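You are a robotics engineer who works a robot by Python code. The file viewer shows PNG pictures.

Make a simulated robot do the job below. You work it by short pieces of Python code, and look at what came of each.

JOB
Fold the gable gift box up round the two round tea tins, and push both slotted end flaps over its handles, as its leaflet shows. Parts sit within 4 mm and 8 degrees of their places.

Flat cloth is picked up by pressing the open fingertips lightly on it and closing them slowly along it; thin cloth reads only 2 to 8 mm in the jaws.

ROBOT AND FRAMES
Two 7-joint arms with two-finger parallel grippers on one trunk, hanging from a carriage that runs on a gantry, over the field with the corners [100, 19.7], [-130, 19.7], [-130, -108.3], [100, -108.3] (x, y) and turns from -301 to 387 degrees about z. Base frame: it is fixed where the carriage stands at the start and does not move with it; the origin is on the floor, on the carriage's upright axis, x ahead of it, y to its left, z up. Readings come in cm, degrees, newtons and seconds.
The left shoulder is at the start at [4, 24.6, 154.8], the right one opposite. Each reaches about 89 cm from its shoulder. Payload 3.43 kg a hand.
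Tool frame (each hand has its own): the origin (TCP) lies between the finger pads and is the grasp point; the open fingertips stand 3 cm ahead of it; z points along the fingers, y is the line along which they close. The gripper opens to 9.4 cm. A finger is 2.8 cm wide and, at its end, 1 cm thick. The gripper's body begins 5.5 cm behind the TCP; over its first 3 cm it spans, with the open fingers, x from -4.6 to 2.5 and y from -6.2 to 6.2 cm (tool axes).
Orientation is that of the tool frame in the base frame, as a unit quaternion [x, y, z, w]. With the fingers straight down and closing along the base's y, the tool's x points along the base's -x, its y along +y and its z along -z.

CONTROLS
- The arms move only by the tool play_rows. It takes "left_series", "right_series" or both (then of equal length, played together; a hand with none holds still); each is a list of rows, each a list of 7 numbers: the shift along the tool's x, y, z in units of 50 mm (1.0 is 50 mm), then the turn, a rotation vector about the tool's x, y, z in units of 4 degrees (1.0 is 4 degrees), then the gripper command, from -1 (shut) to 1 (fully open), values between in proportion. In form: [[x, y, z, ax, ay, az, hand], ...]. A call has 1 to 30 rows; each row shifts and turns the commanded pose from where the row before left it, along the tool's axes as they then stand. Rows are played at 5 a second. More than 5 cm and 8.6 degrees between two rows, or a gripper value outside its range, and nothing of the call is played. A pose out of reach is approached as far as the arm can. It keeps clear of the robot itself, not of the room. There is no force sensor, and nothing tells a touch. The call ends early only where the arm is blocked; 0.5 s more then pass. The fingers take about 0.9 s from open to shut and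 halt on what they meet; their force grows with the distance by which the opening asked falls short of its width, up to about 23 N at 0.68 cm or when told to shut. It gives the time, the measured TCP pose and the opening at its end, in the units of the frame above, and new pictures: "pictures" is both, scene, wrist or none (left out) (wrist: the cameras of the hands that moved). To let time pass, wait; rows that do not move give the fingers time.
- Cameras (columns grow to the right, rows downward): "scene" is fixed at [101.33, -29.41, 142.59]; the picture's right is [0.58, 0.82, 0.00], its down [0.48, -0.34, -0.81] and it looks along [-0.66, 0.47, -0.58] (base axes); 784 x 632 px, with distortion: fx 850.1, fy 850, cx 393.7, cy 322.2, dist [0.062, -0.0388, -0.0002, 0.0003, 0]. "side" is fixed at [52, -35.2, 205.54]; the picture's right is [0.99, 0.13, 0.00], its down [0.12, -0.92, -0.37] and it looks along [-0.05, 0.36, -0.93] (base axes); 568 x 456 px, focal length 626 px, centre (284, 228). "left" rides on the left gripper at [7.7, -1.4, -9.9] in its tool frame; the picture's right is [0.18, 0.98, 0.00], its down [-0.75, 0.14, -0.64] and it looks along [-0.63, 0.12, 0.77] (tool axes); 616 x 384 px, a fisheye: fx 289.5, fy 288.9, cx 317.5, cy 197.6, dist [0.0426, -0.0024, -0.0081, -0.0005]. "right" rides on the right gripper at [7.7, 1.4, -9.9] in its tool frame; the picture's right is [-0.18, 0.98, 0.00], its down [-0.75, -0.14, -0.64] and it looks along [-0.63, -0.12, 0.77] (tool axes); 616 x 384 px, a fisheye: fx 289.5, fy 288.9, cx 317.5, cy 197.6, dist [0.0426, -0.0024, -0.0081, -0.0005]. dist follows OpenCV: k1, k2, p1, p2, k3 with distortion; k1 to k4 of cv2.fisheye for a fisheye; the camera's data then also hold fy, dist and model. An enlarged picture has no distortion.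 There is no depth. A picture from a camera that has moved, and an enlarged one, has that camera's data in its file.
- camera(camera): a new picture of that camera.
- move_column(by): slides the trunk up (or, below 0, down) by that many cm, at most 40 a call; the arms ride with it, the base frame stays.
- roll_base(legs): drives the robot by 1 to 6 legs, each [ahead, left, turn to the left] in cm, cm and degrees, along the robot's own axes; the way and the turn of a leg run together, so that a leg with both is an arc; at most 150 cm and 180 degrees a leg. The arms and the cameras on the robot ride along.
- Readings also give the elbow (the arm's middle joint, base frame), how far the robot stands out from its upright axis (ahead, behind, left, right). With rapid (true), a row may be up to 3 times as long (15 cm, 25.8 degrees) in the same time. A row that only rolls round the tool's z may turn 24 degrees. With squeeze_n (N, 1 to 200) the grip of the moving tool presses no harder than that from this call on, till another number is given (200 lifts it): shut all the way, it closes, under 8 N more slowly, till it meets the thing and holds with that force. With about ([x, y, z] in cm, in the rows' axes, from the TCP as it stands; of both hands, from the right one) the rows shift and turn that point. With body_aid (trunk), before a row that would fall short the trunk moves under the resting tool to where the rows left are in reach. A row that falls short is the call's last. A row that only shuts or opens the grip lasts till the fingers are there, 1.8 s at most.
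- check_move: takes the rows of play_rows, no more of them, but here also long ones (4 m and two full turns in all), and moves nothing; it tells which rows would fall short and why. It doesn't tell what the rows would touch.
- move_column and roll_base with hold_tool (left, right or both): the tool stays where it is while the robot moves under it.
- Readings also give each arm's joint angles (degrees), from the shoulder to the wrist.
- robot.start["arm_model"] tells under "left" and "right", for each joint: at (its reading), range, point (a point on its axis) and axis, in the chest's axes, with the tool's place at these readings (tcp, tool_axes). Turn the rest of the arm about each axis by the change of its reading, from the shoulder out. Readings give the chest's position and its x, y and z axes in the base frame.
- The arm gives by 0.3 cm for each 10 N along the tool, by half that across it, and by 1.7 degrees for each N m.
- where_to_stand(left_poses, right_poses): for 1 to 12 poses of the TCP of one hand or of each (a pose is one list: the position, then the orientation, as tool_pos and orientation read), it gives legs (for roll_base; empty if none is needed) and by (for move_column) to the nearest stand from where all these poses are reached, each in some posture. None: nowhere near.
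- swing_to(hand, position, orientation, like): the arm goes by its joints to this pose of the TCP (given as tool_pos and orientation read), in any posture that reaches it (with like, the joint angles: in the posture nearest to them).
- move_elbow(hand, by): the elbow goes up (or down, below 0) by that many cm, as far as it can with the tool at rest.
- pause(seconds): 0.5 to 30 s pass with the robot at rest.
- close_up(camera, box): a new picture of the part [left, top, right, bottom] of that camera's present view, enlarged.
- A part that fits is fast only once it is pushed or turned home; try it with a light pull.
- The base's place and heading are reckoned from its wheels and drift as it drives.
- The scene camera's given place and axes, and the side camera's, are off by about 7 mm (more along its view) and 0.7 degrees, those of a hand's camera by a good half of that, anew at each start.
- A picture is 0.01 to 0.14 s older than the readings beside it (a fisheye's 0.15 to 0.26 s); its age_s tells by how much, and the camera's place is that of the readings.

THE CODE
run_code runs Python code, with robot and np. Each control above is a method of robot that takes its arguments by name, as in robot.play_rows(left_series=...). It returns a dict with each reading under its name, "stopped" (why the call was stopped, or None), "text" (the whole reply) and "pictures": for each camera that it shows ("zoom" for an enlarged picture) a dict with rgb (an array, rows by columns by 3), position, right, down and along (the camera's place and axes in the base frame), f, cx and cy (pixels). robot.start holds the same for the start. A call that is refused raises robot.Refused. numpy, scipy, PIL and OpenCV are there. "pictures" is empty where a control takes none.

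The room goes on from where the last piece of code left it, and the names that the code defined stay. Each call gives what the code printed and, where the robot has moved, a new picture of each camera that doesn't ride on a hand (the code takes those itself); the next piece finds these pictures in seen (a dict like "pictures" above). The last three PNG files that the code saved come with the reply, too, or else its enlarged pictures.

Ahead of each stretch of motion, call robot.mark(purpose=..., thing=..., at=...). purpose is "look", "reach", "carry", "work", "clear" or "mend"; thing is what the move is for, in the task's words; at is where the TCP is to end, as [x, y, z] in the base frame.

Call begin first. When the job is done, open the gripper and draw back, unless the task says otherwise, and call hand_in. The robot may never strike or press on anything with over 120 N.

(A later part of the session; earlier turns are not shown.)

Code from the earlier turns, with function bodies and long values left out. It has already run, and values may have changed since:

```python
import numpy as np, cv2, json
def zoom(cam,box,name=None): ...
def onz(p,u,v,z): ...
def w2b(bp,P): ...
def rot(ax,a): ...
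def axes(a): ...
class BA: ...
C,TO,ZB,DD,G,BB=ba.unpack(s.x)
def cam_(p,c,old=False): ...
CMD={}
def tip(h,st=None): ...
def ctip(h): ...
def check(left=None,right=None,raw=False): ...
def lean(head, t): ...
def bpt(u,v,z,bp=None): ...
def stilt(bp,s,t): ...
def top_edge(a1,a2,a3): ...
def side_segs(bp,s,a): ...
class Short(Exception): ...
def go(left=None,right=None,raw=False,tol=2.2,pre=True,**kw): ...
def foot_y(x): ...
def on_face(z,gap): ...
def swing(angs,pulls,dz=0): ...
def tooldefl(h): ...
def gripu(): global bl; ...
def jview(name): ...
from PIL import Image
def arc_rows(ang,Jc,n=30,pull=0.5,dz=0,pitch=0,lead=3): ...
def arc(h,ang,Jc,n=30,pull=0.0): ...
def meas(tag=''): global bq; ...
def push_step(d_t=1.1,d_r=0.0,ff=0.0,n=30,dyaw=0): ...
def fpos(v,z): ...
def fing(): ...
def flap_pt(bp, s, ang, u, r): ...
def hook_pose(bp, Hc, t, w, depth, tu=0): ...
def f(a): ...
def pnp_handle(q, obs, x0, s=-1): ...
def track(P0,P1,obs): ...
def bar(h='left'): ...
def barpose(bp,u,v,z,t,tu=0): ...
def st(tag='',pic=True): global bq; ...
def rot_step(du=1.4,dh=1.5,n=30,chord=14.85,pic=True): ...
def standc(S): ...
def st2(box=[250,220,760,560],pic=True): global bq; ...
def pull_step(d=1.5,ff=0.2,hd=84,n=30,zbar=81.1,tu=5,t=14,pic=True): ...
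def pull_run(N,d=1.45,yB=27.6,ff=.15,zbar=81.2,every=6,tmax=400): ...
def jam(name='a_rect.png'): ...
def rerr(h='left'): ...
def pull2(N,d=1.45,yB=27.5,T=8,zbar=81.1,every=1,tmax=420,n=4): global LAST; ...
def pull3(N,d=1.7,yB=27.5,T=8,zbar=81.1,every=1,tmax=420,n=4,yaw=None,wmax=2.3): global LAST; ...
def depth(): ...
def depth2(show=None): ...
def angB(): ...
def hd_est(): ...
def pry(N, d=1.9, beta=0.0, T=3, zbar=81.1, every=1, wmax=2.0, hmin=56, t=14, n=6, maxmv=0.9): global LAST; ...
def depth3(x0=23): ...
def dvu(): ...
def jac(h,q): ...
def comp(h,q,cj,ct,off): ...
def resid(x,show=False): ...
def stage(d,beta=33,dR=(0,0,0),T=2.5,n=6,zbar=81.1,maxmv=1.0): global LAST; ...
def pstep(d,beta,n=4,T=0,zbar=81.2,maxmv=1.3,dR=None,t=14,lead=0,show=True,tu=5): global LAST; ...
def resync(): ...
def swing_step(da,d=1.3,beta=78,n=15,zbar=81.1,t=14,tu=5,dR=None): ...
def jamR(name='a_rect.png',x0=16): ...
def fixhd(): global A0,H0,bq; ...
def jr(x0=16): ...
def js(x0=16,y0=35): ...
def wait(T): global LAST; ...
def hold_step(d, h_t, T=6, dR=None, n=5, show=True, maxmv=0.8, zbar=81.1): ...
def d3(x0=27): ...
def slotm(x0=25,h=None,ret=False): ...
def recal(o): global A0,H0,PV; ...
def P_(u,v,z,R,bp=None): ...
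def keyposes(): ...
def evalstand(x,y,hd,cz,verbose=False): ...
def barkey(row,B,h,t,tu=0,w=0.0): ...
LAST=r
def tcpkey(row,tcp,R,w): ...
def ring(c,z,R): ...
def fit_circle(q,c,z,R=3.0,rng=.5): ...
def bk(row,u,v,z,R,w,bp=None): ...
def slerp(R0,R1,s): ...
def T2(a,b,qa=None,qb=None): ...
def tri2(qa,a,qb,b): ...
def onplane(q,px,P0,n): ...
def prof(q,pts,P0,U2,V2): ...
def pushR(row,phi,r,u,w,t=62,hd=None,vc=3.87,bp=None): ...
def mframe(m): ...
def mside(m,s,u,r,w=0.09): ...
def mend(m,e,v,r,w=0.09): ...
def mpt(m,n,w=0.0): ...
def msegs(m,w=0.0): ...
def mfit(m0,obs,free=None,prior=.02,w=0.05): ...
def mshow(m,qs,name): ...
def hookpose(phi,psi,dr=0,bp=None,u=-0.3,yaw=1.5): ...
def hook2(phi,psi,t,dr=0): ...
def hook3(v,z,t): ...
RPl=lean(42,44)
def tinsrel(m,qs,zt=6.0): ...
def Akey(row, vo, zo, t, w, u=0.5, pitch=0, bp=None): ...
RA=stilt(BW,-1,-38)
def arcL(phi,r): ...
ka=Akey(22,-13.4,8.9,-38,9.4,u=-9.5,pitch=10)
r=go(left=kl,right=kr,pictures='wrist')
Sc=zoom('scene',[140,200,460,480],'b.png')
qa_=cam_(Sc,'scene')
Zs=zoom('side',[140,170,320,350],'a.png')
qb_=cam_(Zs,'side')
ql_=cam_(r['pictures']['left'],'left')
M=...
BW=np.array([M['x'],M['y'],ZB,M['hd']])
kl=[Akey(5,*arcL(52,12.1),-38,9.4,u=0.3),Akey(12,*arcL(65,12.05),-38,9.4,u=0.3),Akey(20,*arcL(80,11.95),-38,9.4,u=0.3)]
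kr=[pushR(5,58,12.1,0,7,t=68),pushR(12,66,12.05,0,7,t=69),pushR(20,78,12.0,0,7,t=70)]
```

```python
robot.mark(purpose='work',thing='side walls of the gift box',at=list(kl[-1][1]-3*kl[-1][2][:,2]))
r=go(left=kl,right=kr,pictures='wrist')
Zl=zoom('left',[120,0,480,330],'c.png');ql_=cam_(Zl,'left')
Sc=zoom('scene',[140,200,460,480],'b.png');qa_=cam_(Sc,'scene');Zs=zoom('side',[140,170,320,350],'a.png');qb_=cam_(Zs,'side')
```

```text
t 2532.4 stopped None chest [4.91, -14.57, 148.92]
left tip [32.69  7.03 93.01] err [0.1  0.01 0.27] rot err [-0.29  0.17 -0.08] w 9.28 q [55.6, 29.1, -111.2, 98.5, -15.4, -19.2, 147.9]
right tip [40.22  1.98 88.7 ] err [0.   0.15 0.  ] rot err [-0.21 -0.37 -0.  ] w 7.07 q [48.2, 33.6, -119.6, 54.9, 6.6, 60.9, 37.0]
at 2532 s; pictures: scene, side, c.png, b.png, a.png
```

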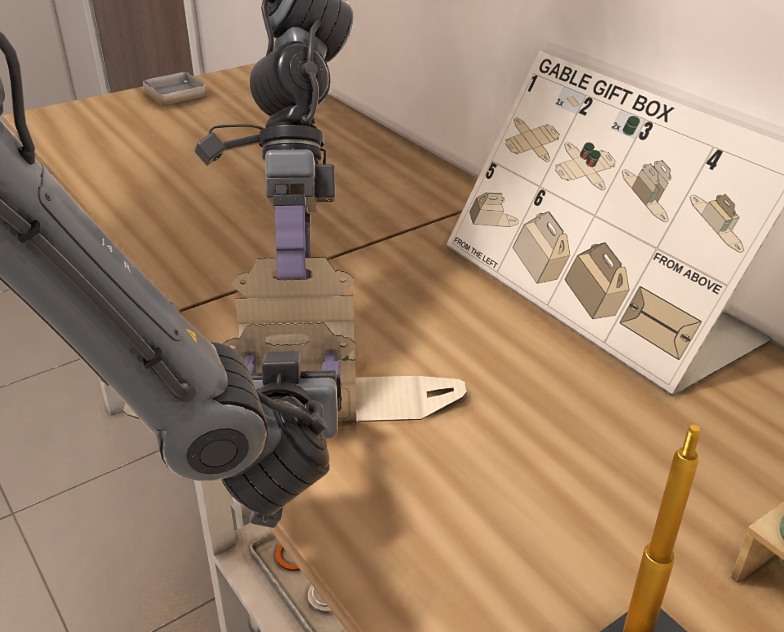

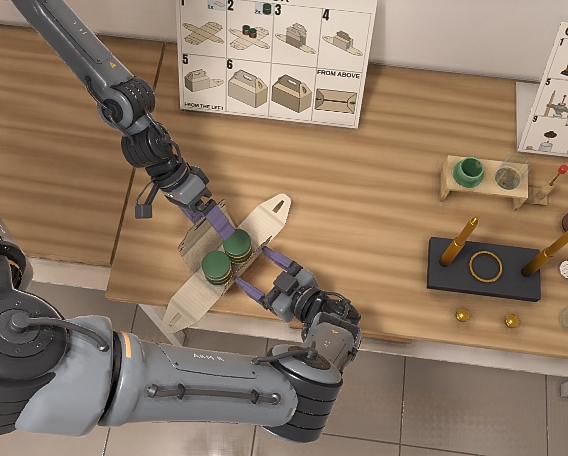

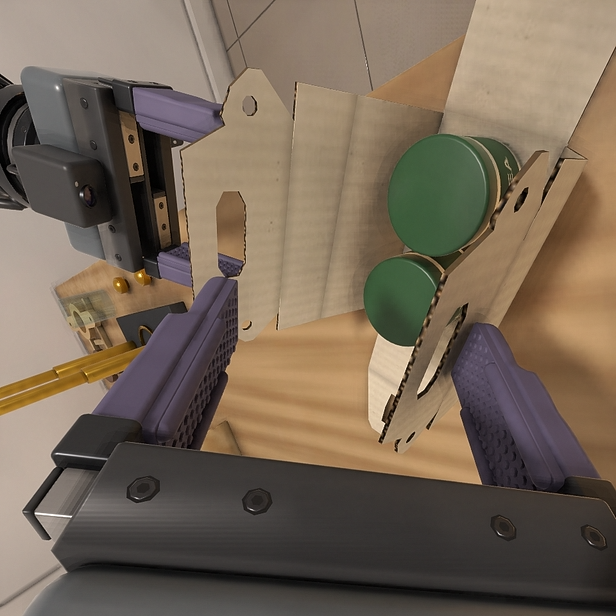

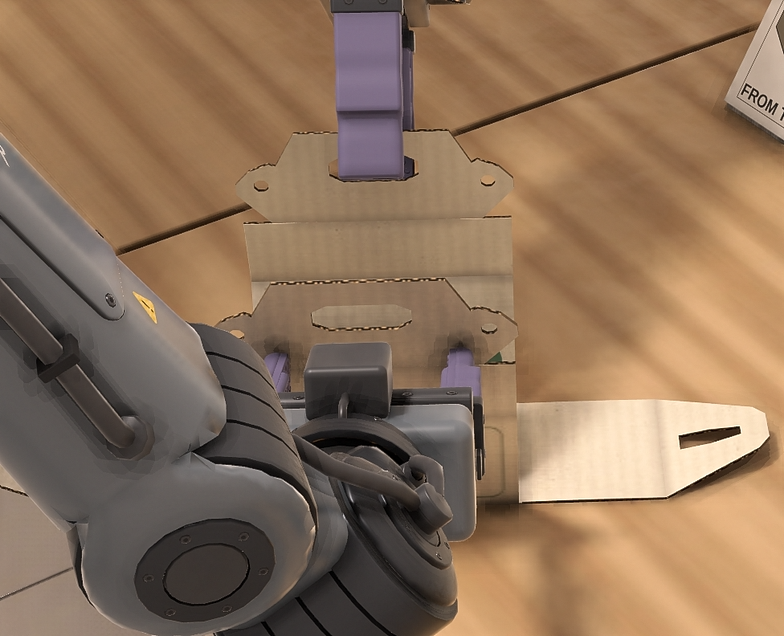

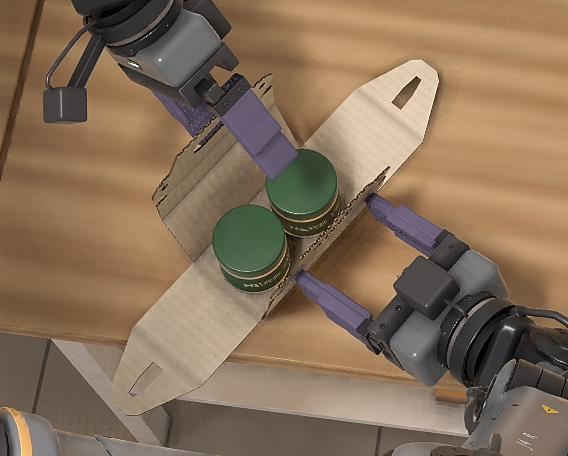

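```python
vo,zo=arcL(97,11.9)
kl=[Akey(6,*arcL(89,11.9),-38,9.4,u=0.3),Akey(12,vo,zo,-37,9.4,u=0.3),Akey(20,vo,zo,-19,7.6,u=0.25),Akey(28,vo,zo-.05,0,5.8,u=0.2)]
kr=[pushR(6,87,12.0,0,7,t=70),pushR(12,94,11.95,0,7,t=70)]
check(left=kl,right=kr)
robot.mark(purpose='work',thing='side walls and handles of the gift box',at=list(kl[-1][1]-3*kl[-1][2][:,2]))
r=go(left=kl,right=kr,pictures='wrist')
Zl=zoom('left',[140,0,500,330],'c.png');ql_=cam_(Zl,'left')
Sc=zoom('scene',[140,200,460,480],'b.png');qa_=cam_(Sc,'scene');Zs=zoom('side',[140,170,320,350],'a.png');qb_=cam_(Zs,'side')
```

```text
left_series 28 max step 0.4 turn 3.2
right_series 28 max step 0.4 turn 0.0
every row is in reach
t 2538.8 stopped None chest [4.91, -14.57, 148.95]
left tip [34.75  5.7  89.89] err [-0.08  0.21  0.03] rot err [0.05 0.16 0.  ] w 6.31 q [51.0, -2.1, -93.1, 66.9, -71.3, -35.0, 166.6]
right tip [37.42  3.65 88.92] err [0.01 0.03 0.01] rot err [-0.21 -0.37 -0.  ] w 7.07 q [48.6, 32.6, -119.4, 58.9, 5.7, 56.2, 36.8]
at 2539 s; pictures: scene, side, c.png, b.png, a.png
```

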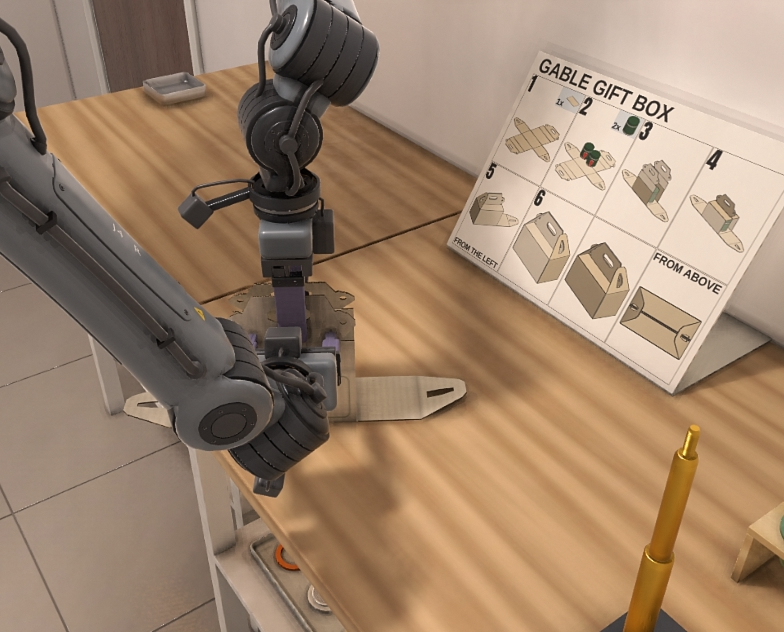

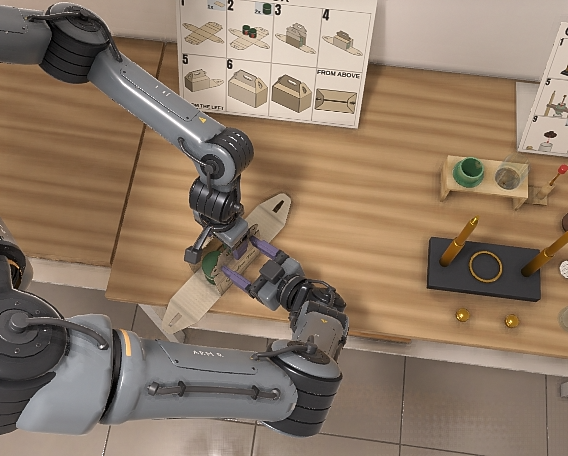

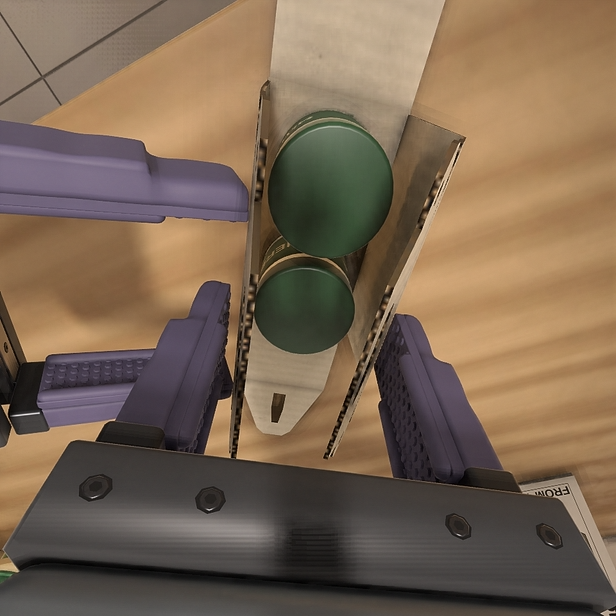

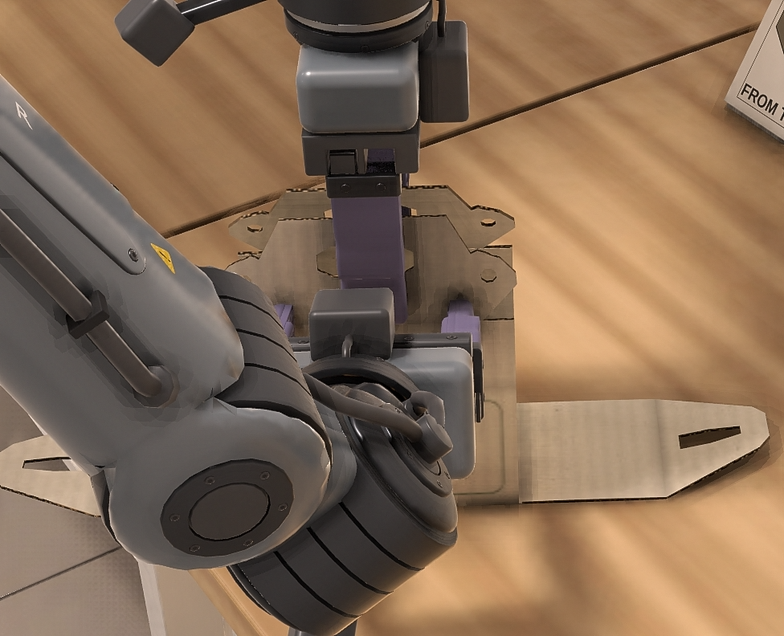

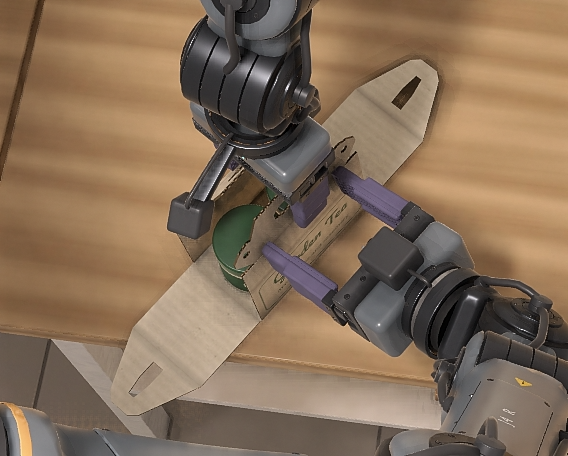

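```python
RS=lean(BW[3],50);RB=CMD['right'][1]
kr=[bk(5,-0.5,7.3,11.6,RB,6.5),bk(12,-7.5,9.5,9.8,slerp(RB,RS,.42),5),bk(19,-12,3.2,8,slerp(RB,RS,.88),4.4),bk(24,-9.6,0.1,5.9,RS,4.4),bk(30,-6.1,0,3.7,RS,4.4)]
kl=[(4,ctip('left'),None,5.4)]
check(left=kl,right=kr)
robot.mark(purpose='reach',thing='side walls of the gift box (to steady them)',at=list(kr[-1][1]-3*RS[:,2]))
r=go(left=kl,right=kr,pictures='wrist')
Zl=zoom('left',[140,0,500,330],'c.png');ql_=cam_(Zl,'left')
Zr=zoom('right',[170,30,480,300],'a.png');qr_=cam_(Zr,'right')
Sc=zoom('scene',[140,200,460,480],'b.png');qa_=cam_(Sc,'scene')
```

```text
left_series 30 max step 0.0 turn 0.0
right_series 30 max step 1.7 turn 7.3
every row is in reach
t 2545.2 stopped None chest [4.91, -14.57, 148.87]
left tip [34.81  5.69 89.93] err [-0.05  0.2   0.07] rot err [-0.04 -0.41  0.16] w 5.36 q [51.0, -1.7, -92.9, 67.6, -71.1, -35.0, 166.5]
right tip [31.14  0.42 81.68] err [ 0.01  0.03 -0.01] rot err [-0.29 -0.06  0.36] w 4.45 q [5.7, 26.3, -94.7, 80.7, 55.2, -29.6, 42.3]
at 2545 s; pictures: scene, side, c.png, a.png, b.png
```

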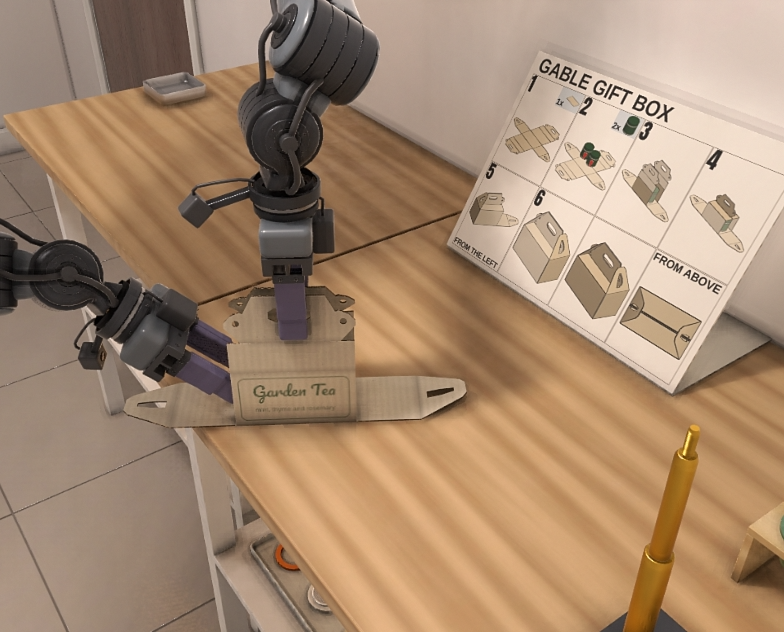

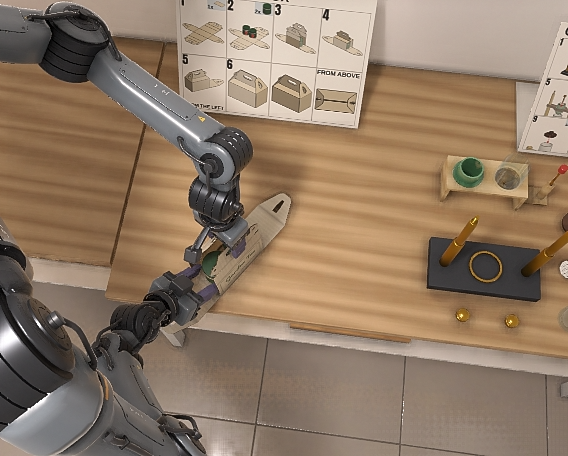

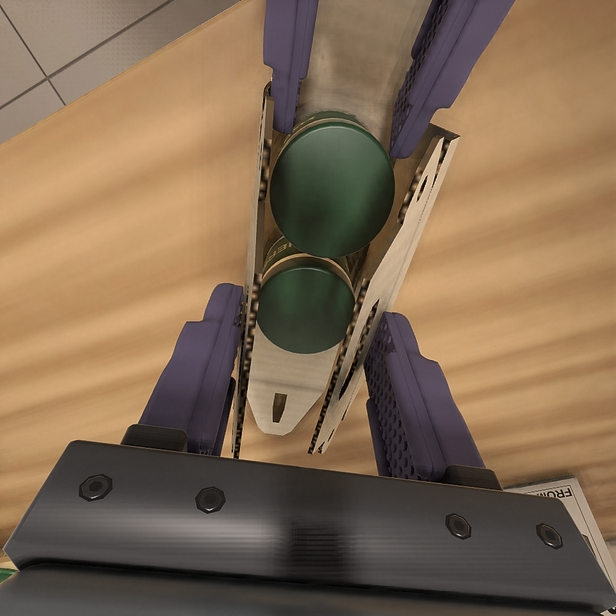

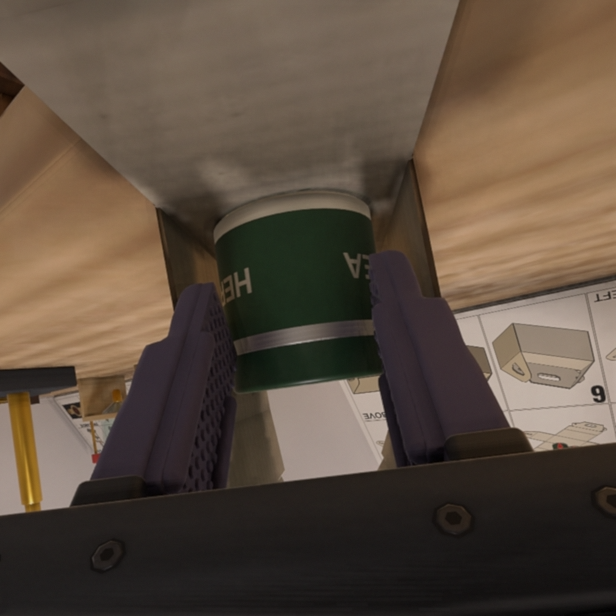

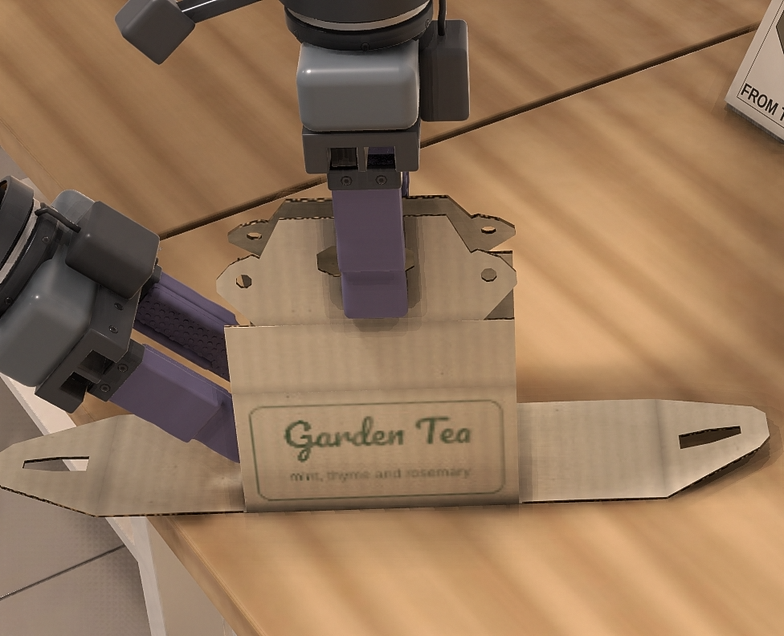

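```python
A_=onz(qr_,158,208,78.17);B_=onz(qr_,413,158,78.17);print('right cam corners',w2b(BW,A_),w2b(BW,B_),'tip',w2b(BW,tip('right')))
A_=onz(ql_,270,84,78.17);print('left cam corner RN',w2b(BW,A_),'tip',w2b(BW,tip('left')))
M0=dict(M);M0.update(L1=90,L2=20,L3=5,R1=94,R2=2,R3=0)
M=mfit(M0,[(ql_,dict(wLN=(460,137),rLN=(443,139),hLN=(423,186),tLN=(363,279),tLF=(310,452),tRF=(236,456),tRN=(253,272),rRN=(264,92))),
 (qa_,dict(cRN=(246,512),cRF=(521,503),rRN=(225,326),rRF=(514,320),wRN=(234,391),wRF=(517,386),hRN=(244,281),hRF=(489,275),tRF=(446,215),tRN=(275,219),hLN=(254,236),hLF=(488,230),tLF=(448,196),tLN=(286,199),rLF=(512,251),gFL=(658,400),gFR=(668,498)))],free=['x','y','hd','L1','L2','L3','R1','R2','R3','F1'],w=.0)
mshow(M,[qa_,ql_],'a.png')
for s in (-1,1): print(s,[np.r_[w2b(BW,mside(M,s,0,r_,0))[0][1],mside(M,s,0,r_,0)[2]-78].round(2).tolist() for r_ in (7.3,10.95,12.1,16.46)])
```

```text
right cam corners [[-7.01  3.78]] [[-7.09 -3.83]] tip [[-6.07 -0.01]]
left cam corner RN [[-6.71  3.61]] tip [[0.35 0.25]]
{'x': 34.4, 'y': 5.47, 'z': 78.05, 'hd': 57.5, 'roll': 0.0, 'pitch': 0.2, 'L1': 83.9, 'L2': 34.1, 'L3': -2.7, 'R1': 92.2, 'R2': 8.2, 'R3': -3.5, 'N1': 1.9, 'N2': 0.0, 'F1': -0.4, 'F2': 20.4} res px med/max 1.1 8.3
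-1 [[-4.63, 7.31], [-2.92, 10.53], [-2.43, 11.57], [-0.57, 15.52]]
1 [[3.61, 7.35], [2.96, 10.94], [2.82, 12.08], [2.3, 16.41]]
at 2545 s; pictures: a.png
```

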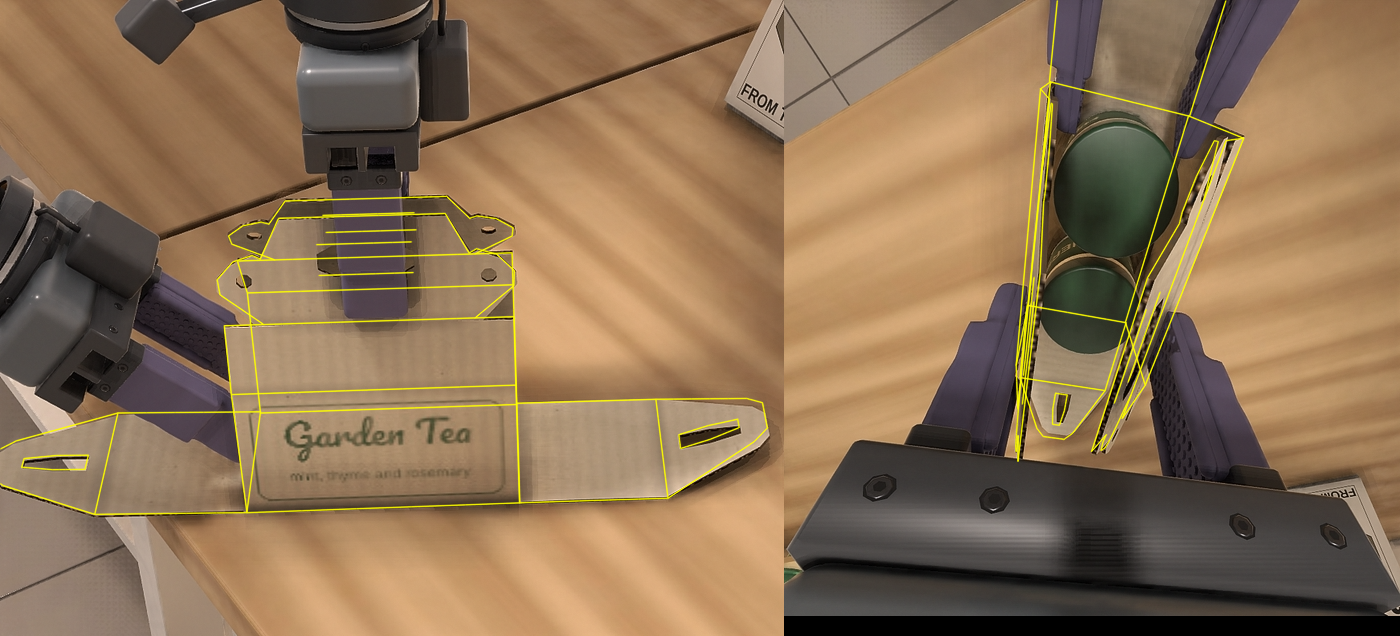

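```python
RV=stilt(BW,-1,0)
kr=[(2,ctip('right'),None,5.3)]
kl=[bk(3,0.2,0.4,11.85,RV,5.4),bk(11,0.15,0.15,11.1,RV,2.4),bk(15,0.1,0.1,10.3,RV,1.1),bk(20,0.1,0.1,9.6,RV,1.1)]
check(left=kl,right=kr)
robot.mark(purpose='work',thing='roof and handles of the gift box',at=list(kl[-1][1]-3*RV[:,2]))
r=go(left=kl,right=kr,pictures='wrist')
Zl=zoom('left',[140,0,500,330],'c.png');ql_=cam_(Zl,'left')
Zr=zoom('right',[170,30,480,300],'a.png');qr_=cam_(Zr,'right')
Sc=zoom('scene',[180,250,420,450],'b.png');qa_=cam_(Sc,'scene')
```

```text
left_series 20 max step 0.2 turn 0.0
right_series 20 max step 0.0 turn 0.0
every row is in reach
t 2549.9 stopped None chest [4.92, -14.57, 148.87]
left tip [34.64  5.59 88.  ] err [0.08 0.03 0.4 ] rot err [ 0.06 -0.1   0.31] w 0.99 q [49.5, -2.2, -93.8, 64.5, -68.1, -35.1, 163.8]
right tip [31.15  0.43 81.68] err [ 0.03  0.04 -0.01] rot err [-0.33 -0.09  0.45] w 5.15 q [5.7, 26.3, -94.7, 80.7, 55.2, -29.6, 42.2]
at 2550 s; pictures: scene, side, c.png, a.png, b.png
```

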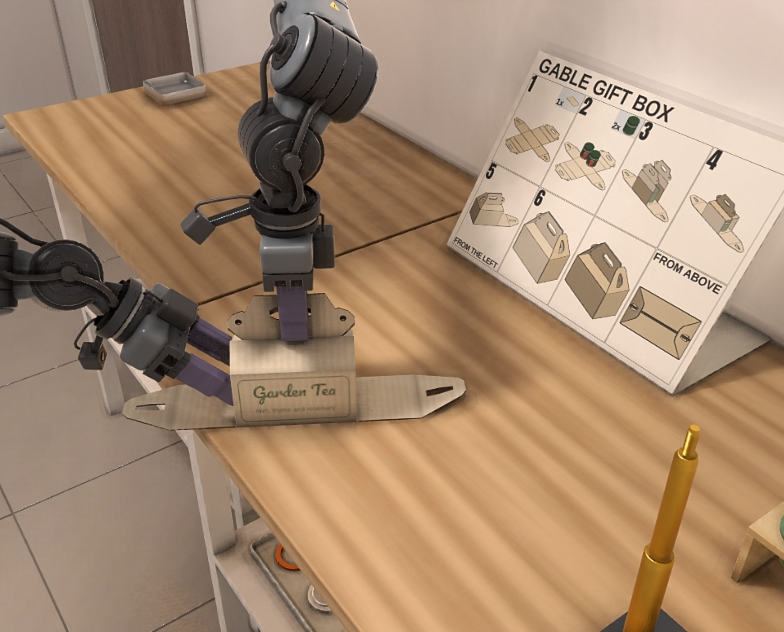

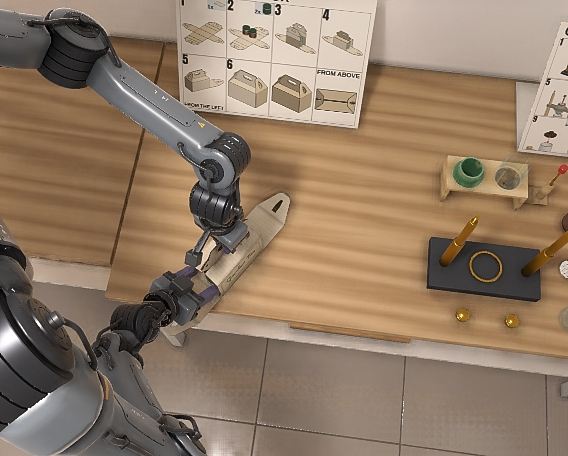

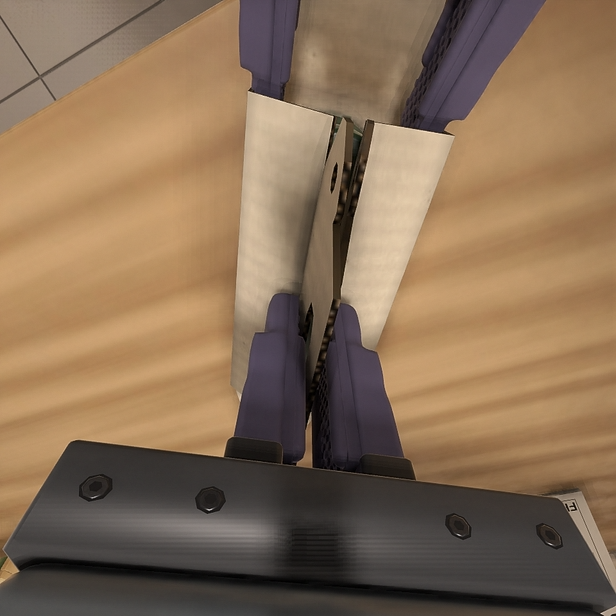

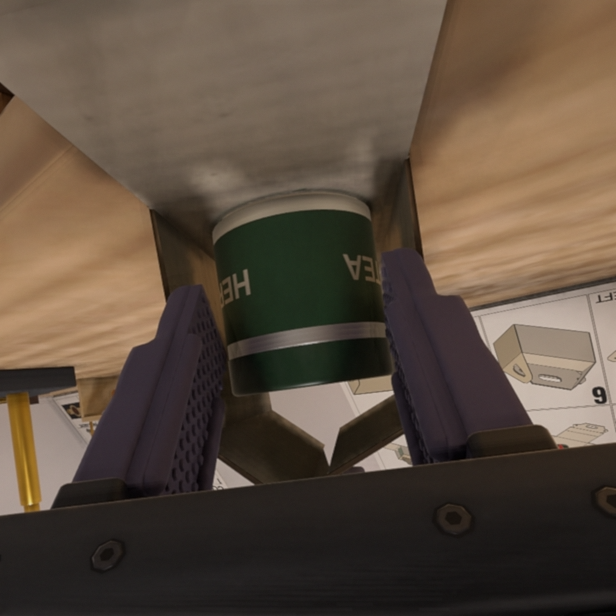

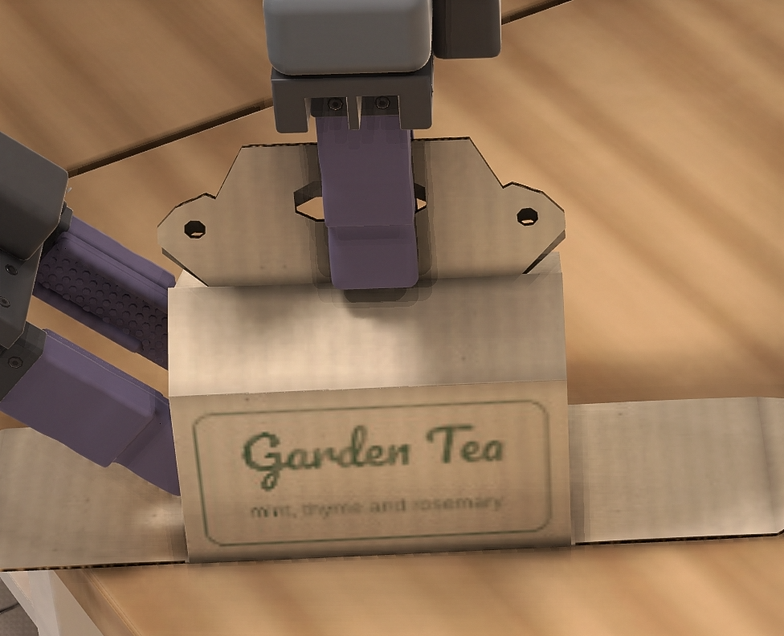

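```python
kl=[bk(16,0.1,0.1,7.6,RV,1.1)]
robot.mark(purpose='work',thing='roof and handles of the gift box',at=list(kl[-1][1]-3*RV[:,2]))
r=go(left=kl,pictures='wrist')
Zl=zoom('left',[190,0,450,260],'c.png');ql_=cam_(Zl,'left')
Zr=zoom('right',[170,30,480,300],'a.png');qr_=cam_(Zr,'right')
Sc=zoom('scene',[180,250,420,450],'b.png');qa_=cam_(Sc,'scene');print(w2b(BW,tip('left')))
```

```text
t 2554.2 stopped None chest [4.93, -14.56, 148.9]
left tip [34.67  5.59 85.93] err [0.11 0.03 0.33] rot err [-0.05 -0.16  0.26] w 1.21 q [46.1, -2.9, -91.6, 59.7, -64.8, -37.2, 157.3]
[[0.19 0.18]]
at 2554 s; pictures: scene, side, c.png, a.png, b.png
```

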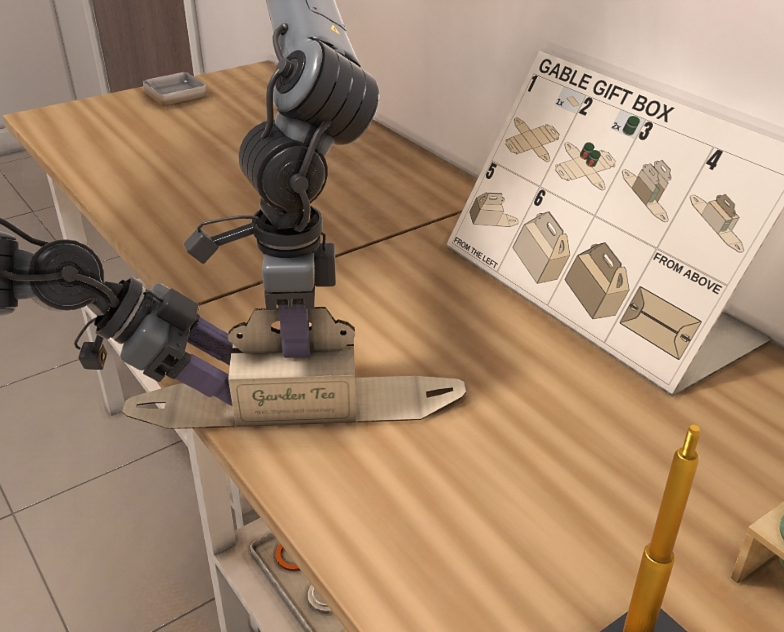

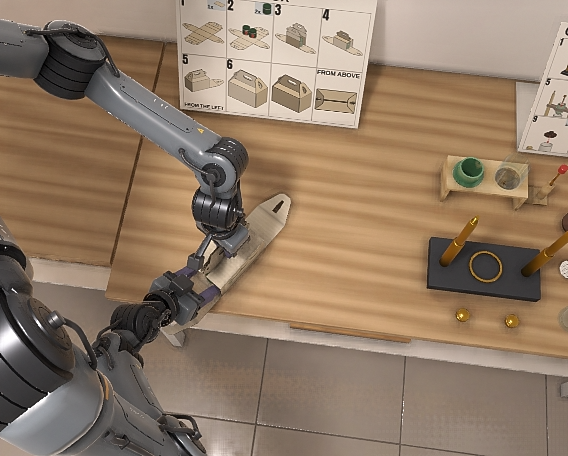

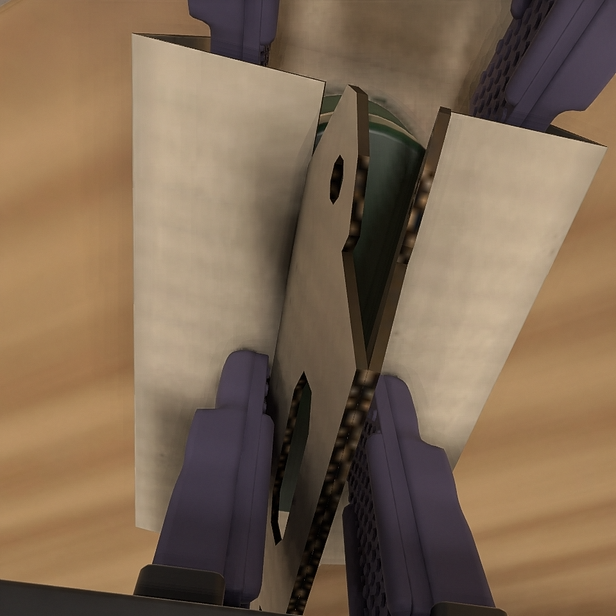

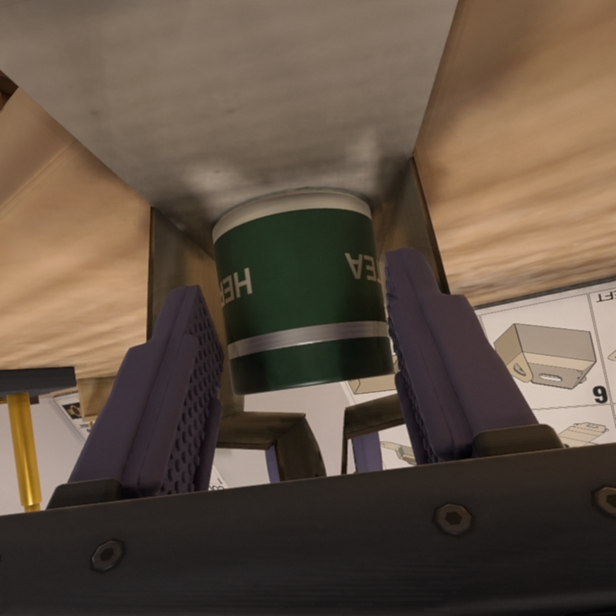

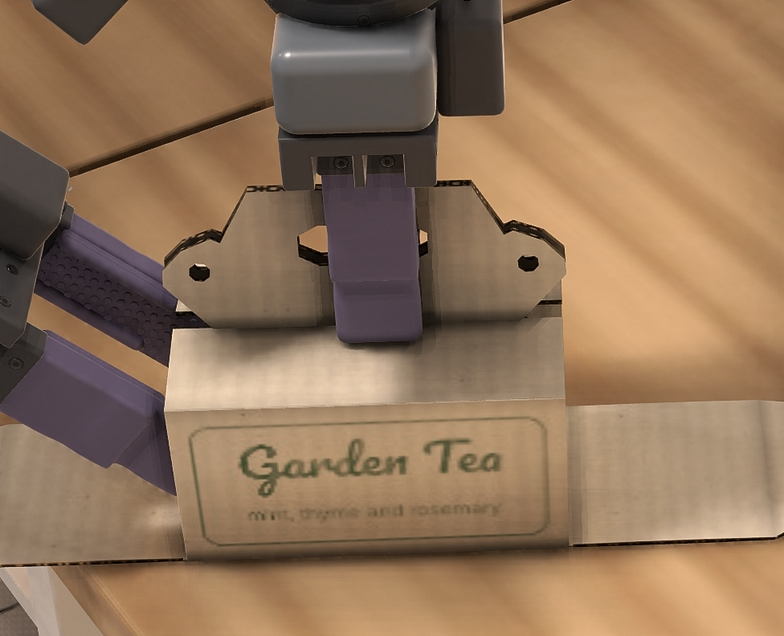

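```python
kl=[bk(3,0.1,-0.03,7.55,RV,0),bk(6,0.1,-0.05,7.5,RV,0),bk(10,0.1,-0.05,7.25,RV,0)]
kr=[(2,ctip('right'),None,4.4)]
r=go(left=kl,right=kr,pictures='wrist',squeeze_n=200)
Zl=zoom('left',[190,0,450,260],'c.png');ql_=cam_(Zl,'left')
Zr=zoom('right',[170,30,480,300],'a.png');qr_=cam_(Zr,'right')
Sc=zoom('scene',[190,270,400,440],'b.png');qa_=cam_(Sc,'scene');print(w2b(BW,tip('left')))
```

```text
t 2557.2 stopped None chest [4.93, -14.56, 148.9]
left tip [34.55  5.69 85.56] err [0.12 0.06 0.31] rot err [-0.25 -0.27  0.31] w 0.77 q [45.9, -2.8, -91.7, 59.6, -64.3, -37.1, 156.9]
right tip [31.24  0.42 81.76] err [0.12 0.03 0.06] rot err [-0.19 -0.13  0.47] w 4.44 q [5.6, 26.2, -94.7, 80.4, 55.2, -29.4, 42.4]
[[0.21 0.03]]
at 2557 s; pictures: scene, side, c.png, a.png, b.png
```

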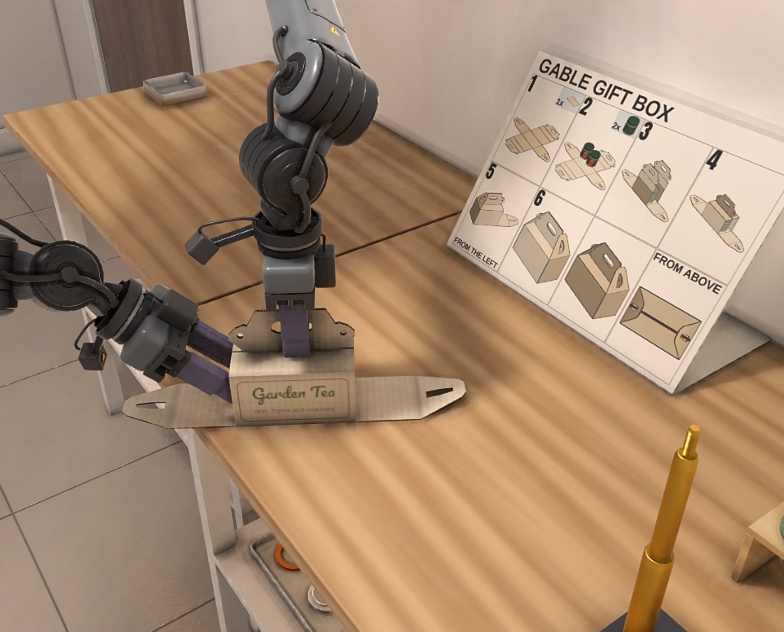

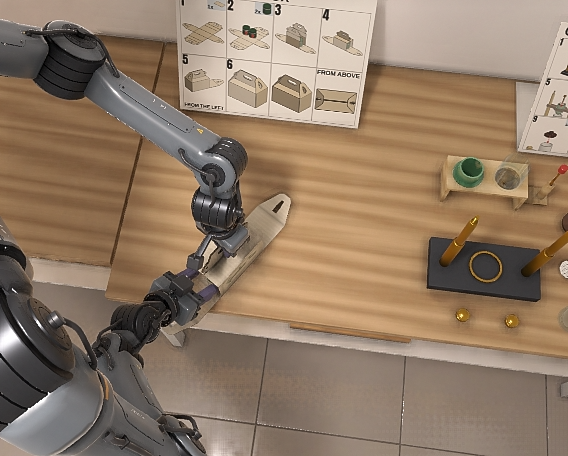

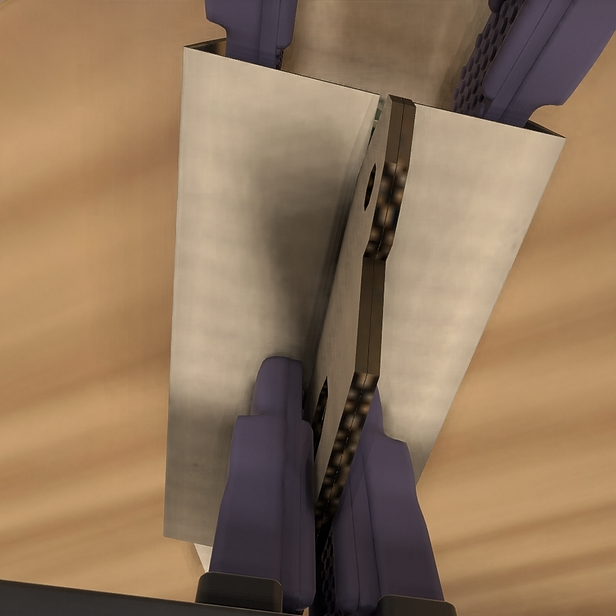

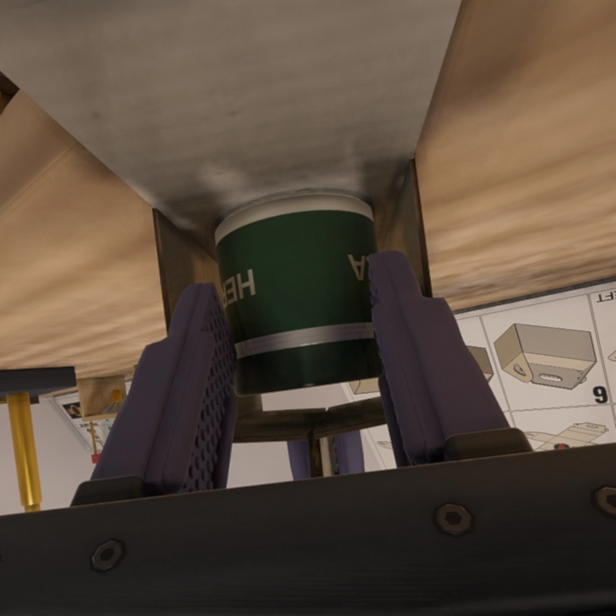

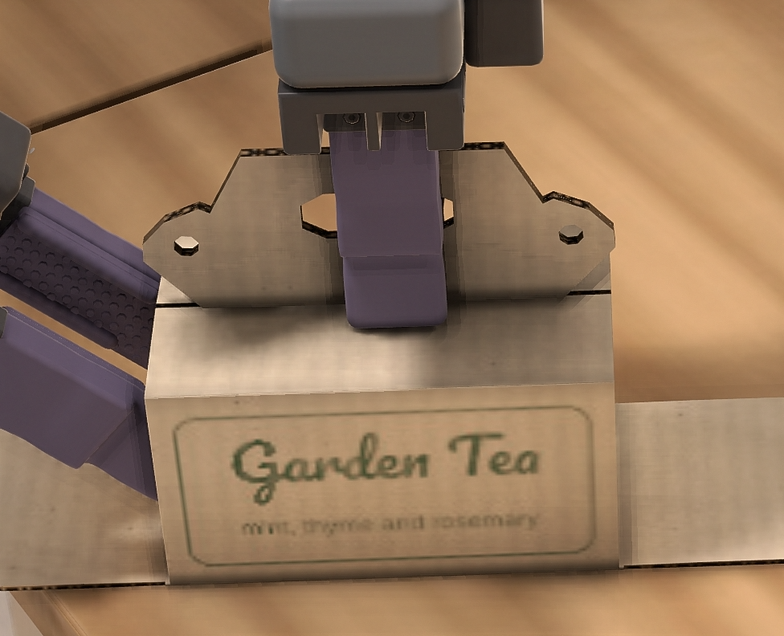

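```python
import inspect
print(M)
print(BW)
qa_=zoom('scene',[190,270,400,440],'qa.png')
```

```text
{'x': np.float64(34.401187564025676), 'y': np.float64(5.471343547971111), 'z': 78.05, 'hd': np.float64(57.498985873446856), 'roll': np.float64(0.021894123770684275), 'pitch': np.float64(0.19173354815432445), 'L1': np.float64(83.86749228572056), 'L2': np.float64(34.099130101436344), 'L3': np.float64(-2.7149617164719144), 'R1': np.float64(92.16417591160065), 'R2': np.float64(8.191246711849649), 'R3': np.float64(-3.5274923858166356), 'N1': np.float64(1.9075917822412123), 'N2': 0.0, 'F1': np.float64(-0.36353660255576126), 'F2': np.float64(20.36494701016086)}
[34.41  5.53 78.15 57.48]
at 2557 s; pictures: qa.png
```

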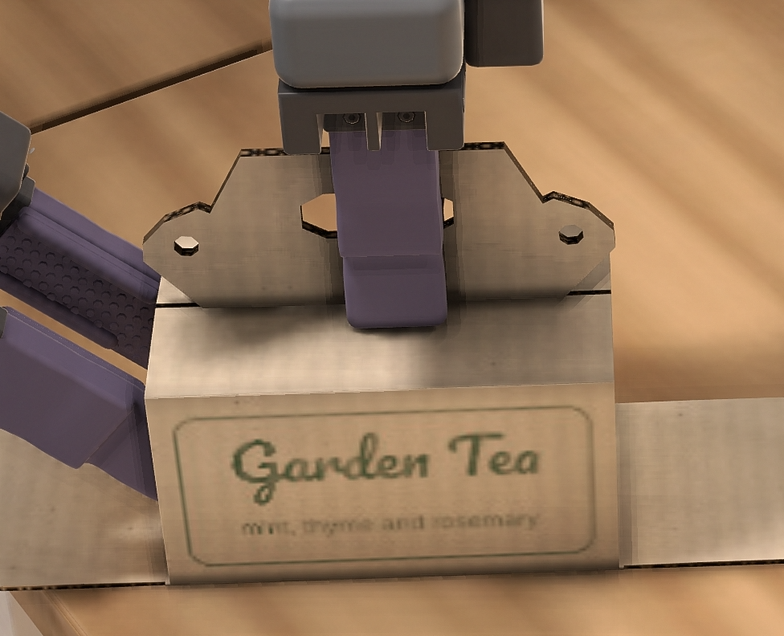

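```python
sc=robot.camera(camera='scene')['pictures']['scene']
sd=robot.camera(camera='side')['pictures']['side']
wl=robot.camera(camera='left')['pictures']['left']
wr=robot.camera(camera='right')['pictures']['right']
Image.fromarray(sc['rgb']).save('sc.png')
Image.fromarray(sd['rgb']).save('sd.png')
Image.fromarray(np.vstack([wl['rgb'],wr['rgb']])).resize((924,1152)).save('w.png')
print(LAST['text'])
```

```text
time: 2557.2
left_tool_pos: [34.54, 5.7, 88.56]
left_orientation: [-0.483, 0.875, -0.003, 0.001]
left_gripper_width: 0.77
left_joint angles: [45.9, -2.8, -91.7, 59.6, -64.3, -37.1, 156.9]
left_elbow: [10.85, 19.57, 125.13]
right_tool_pos: [30.02, -1.52, 83.69]
right_orientation: [-0.44, 0.793, 0.203, 0.37]
right_gripper_width: 4.44
right_joint angles: [5.6, 26.2, -94.7, 80.4, 55.2, -29.4, 42.4]
right_elbow: [35.92, -35.88, 117.39]
left joints allow a turn about the tool's z of: [360.0, -120.0]
right joints allow a turn about the tool's z of: [180.0, -250.0]
trunk travel left (down, up): [-72.2, 5.9]
robot x, y, heading: [4.9, -14.47, 45.2]
stands out: [45.9, 9.4, 30.6, 44.1]
chest position: [4.93, -14.56, 148.9]
chest axes: [[0.7064, 0.7078, 0.0004], [-0.7078, 0.7064, 0.0], [-0.0003, -0.0002, 1.0]]
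at 2557 s; pictures: sc.png, sd.png, w.png
```

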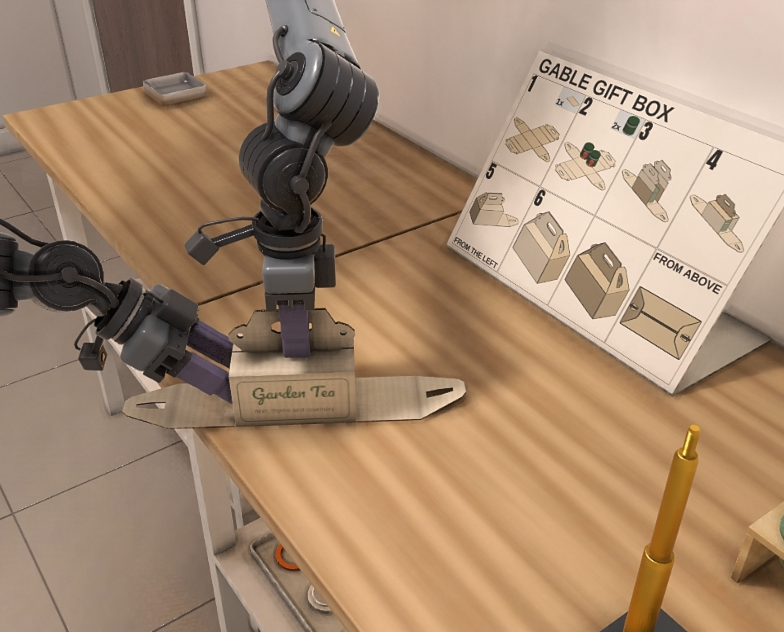

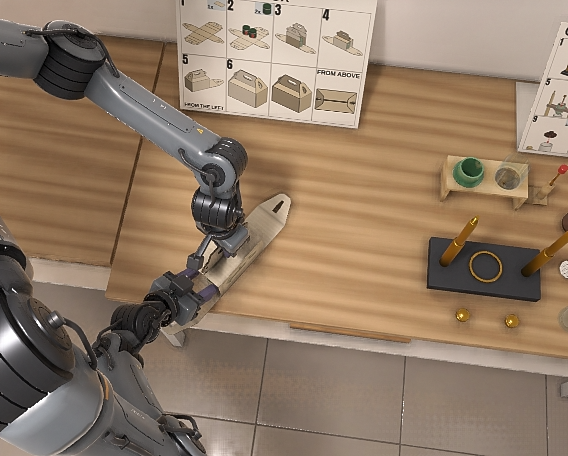

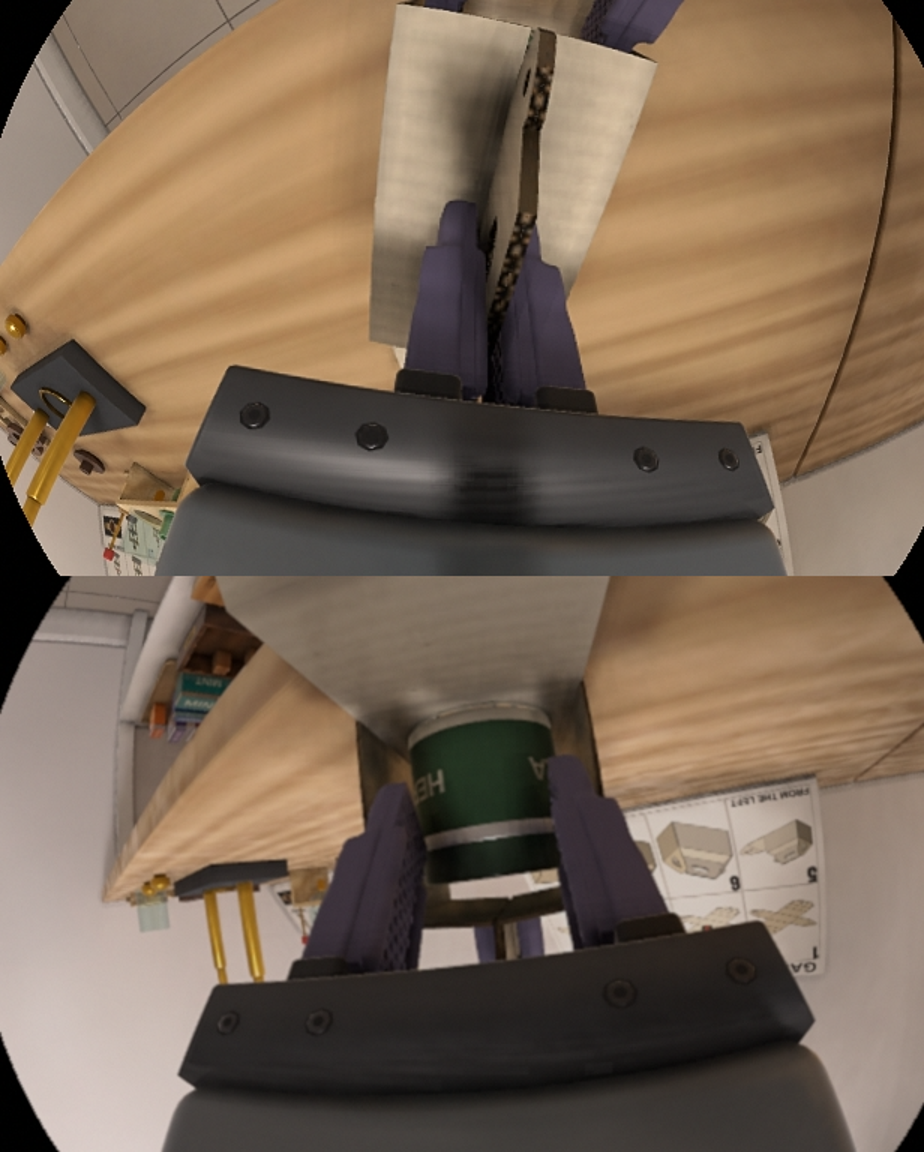

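```python
lf=zoom('scene',[440,170,720,395],'lf.png')
ql_=zoom('left',[220,0,470,200],'ql.png')
qr_=zoom('right',[190,40,450,290],'qr.png')
print(ql_['rgb'].shape,qr_['rgb'].shape,qa_['rgb'].shape)
```

```text
(616, 616, 3) (616, 616, 3) (636, 784, 3)
at 2557 s; pictures: lf.png, ql.png, qr.png
```

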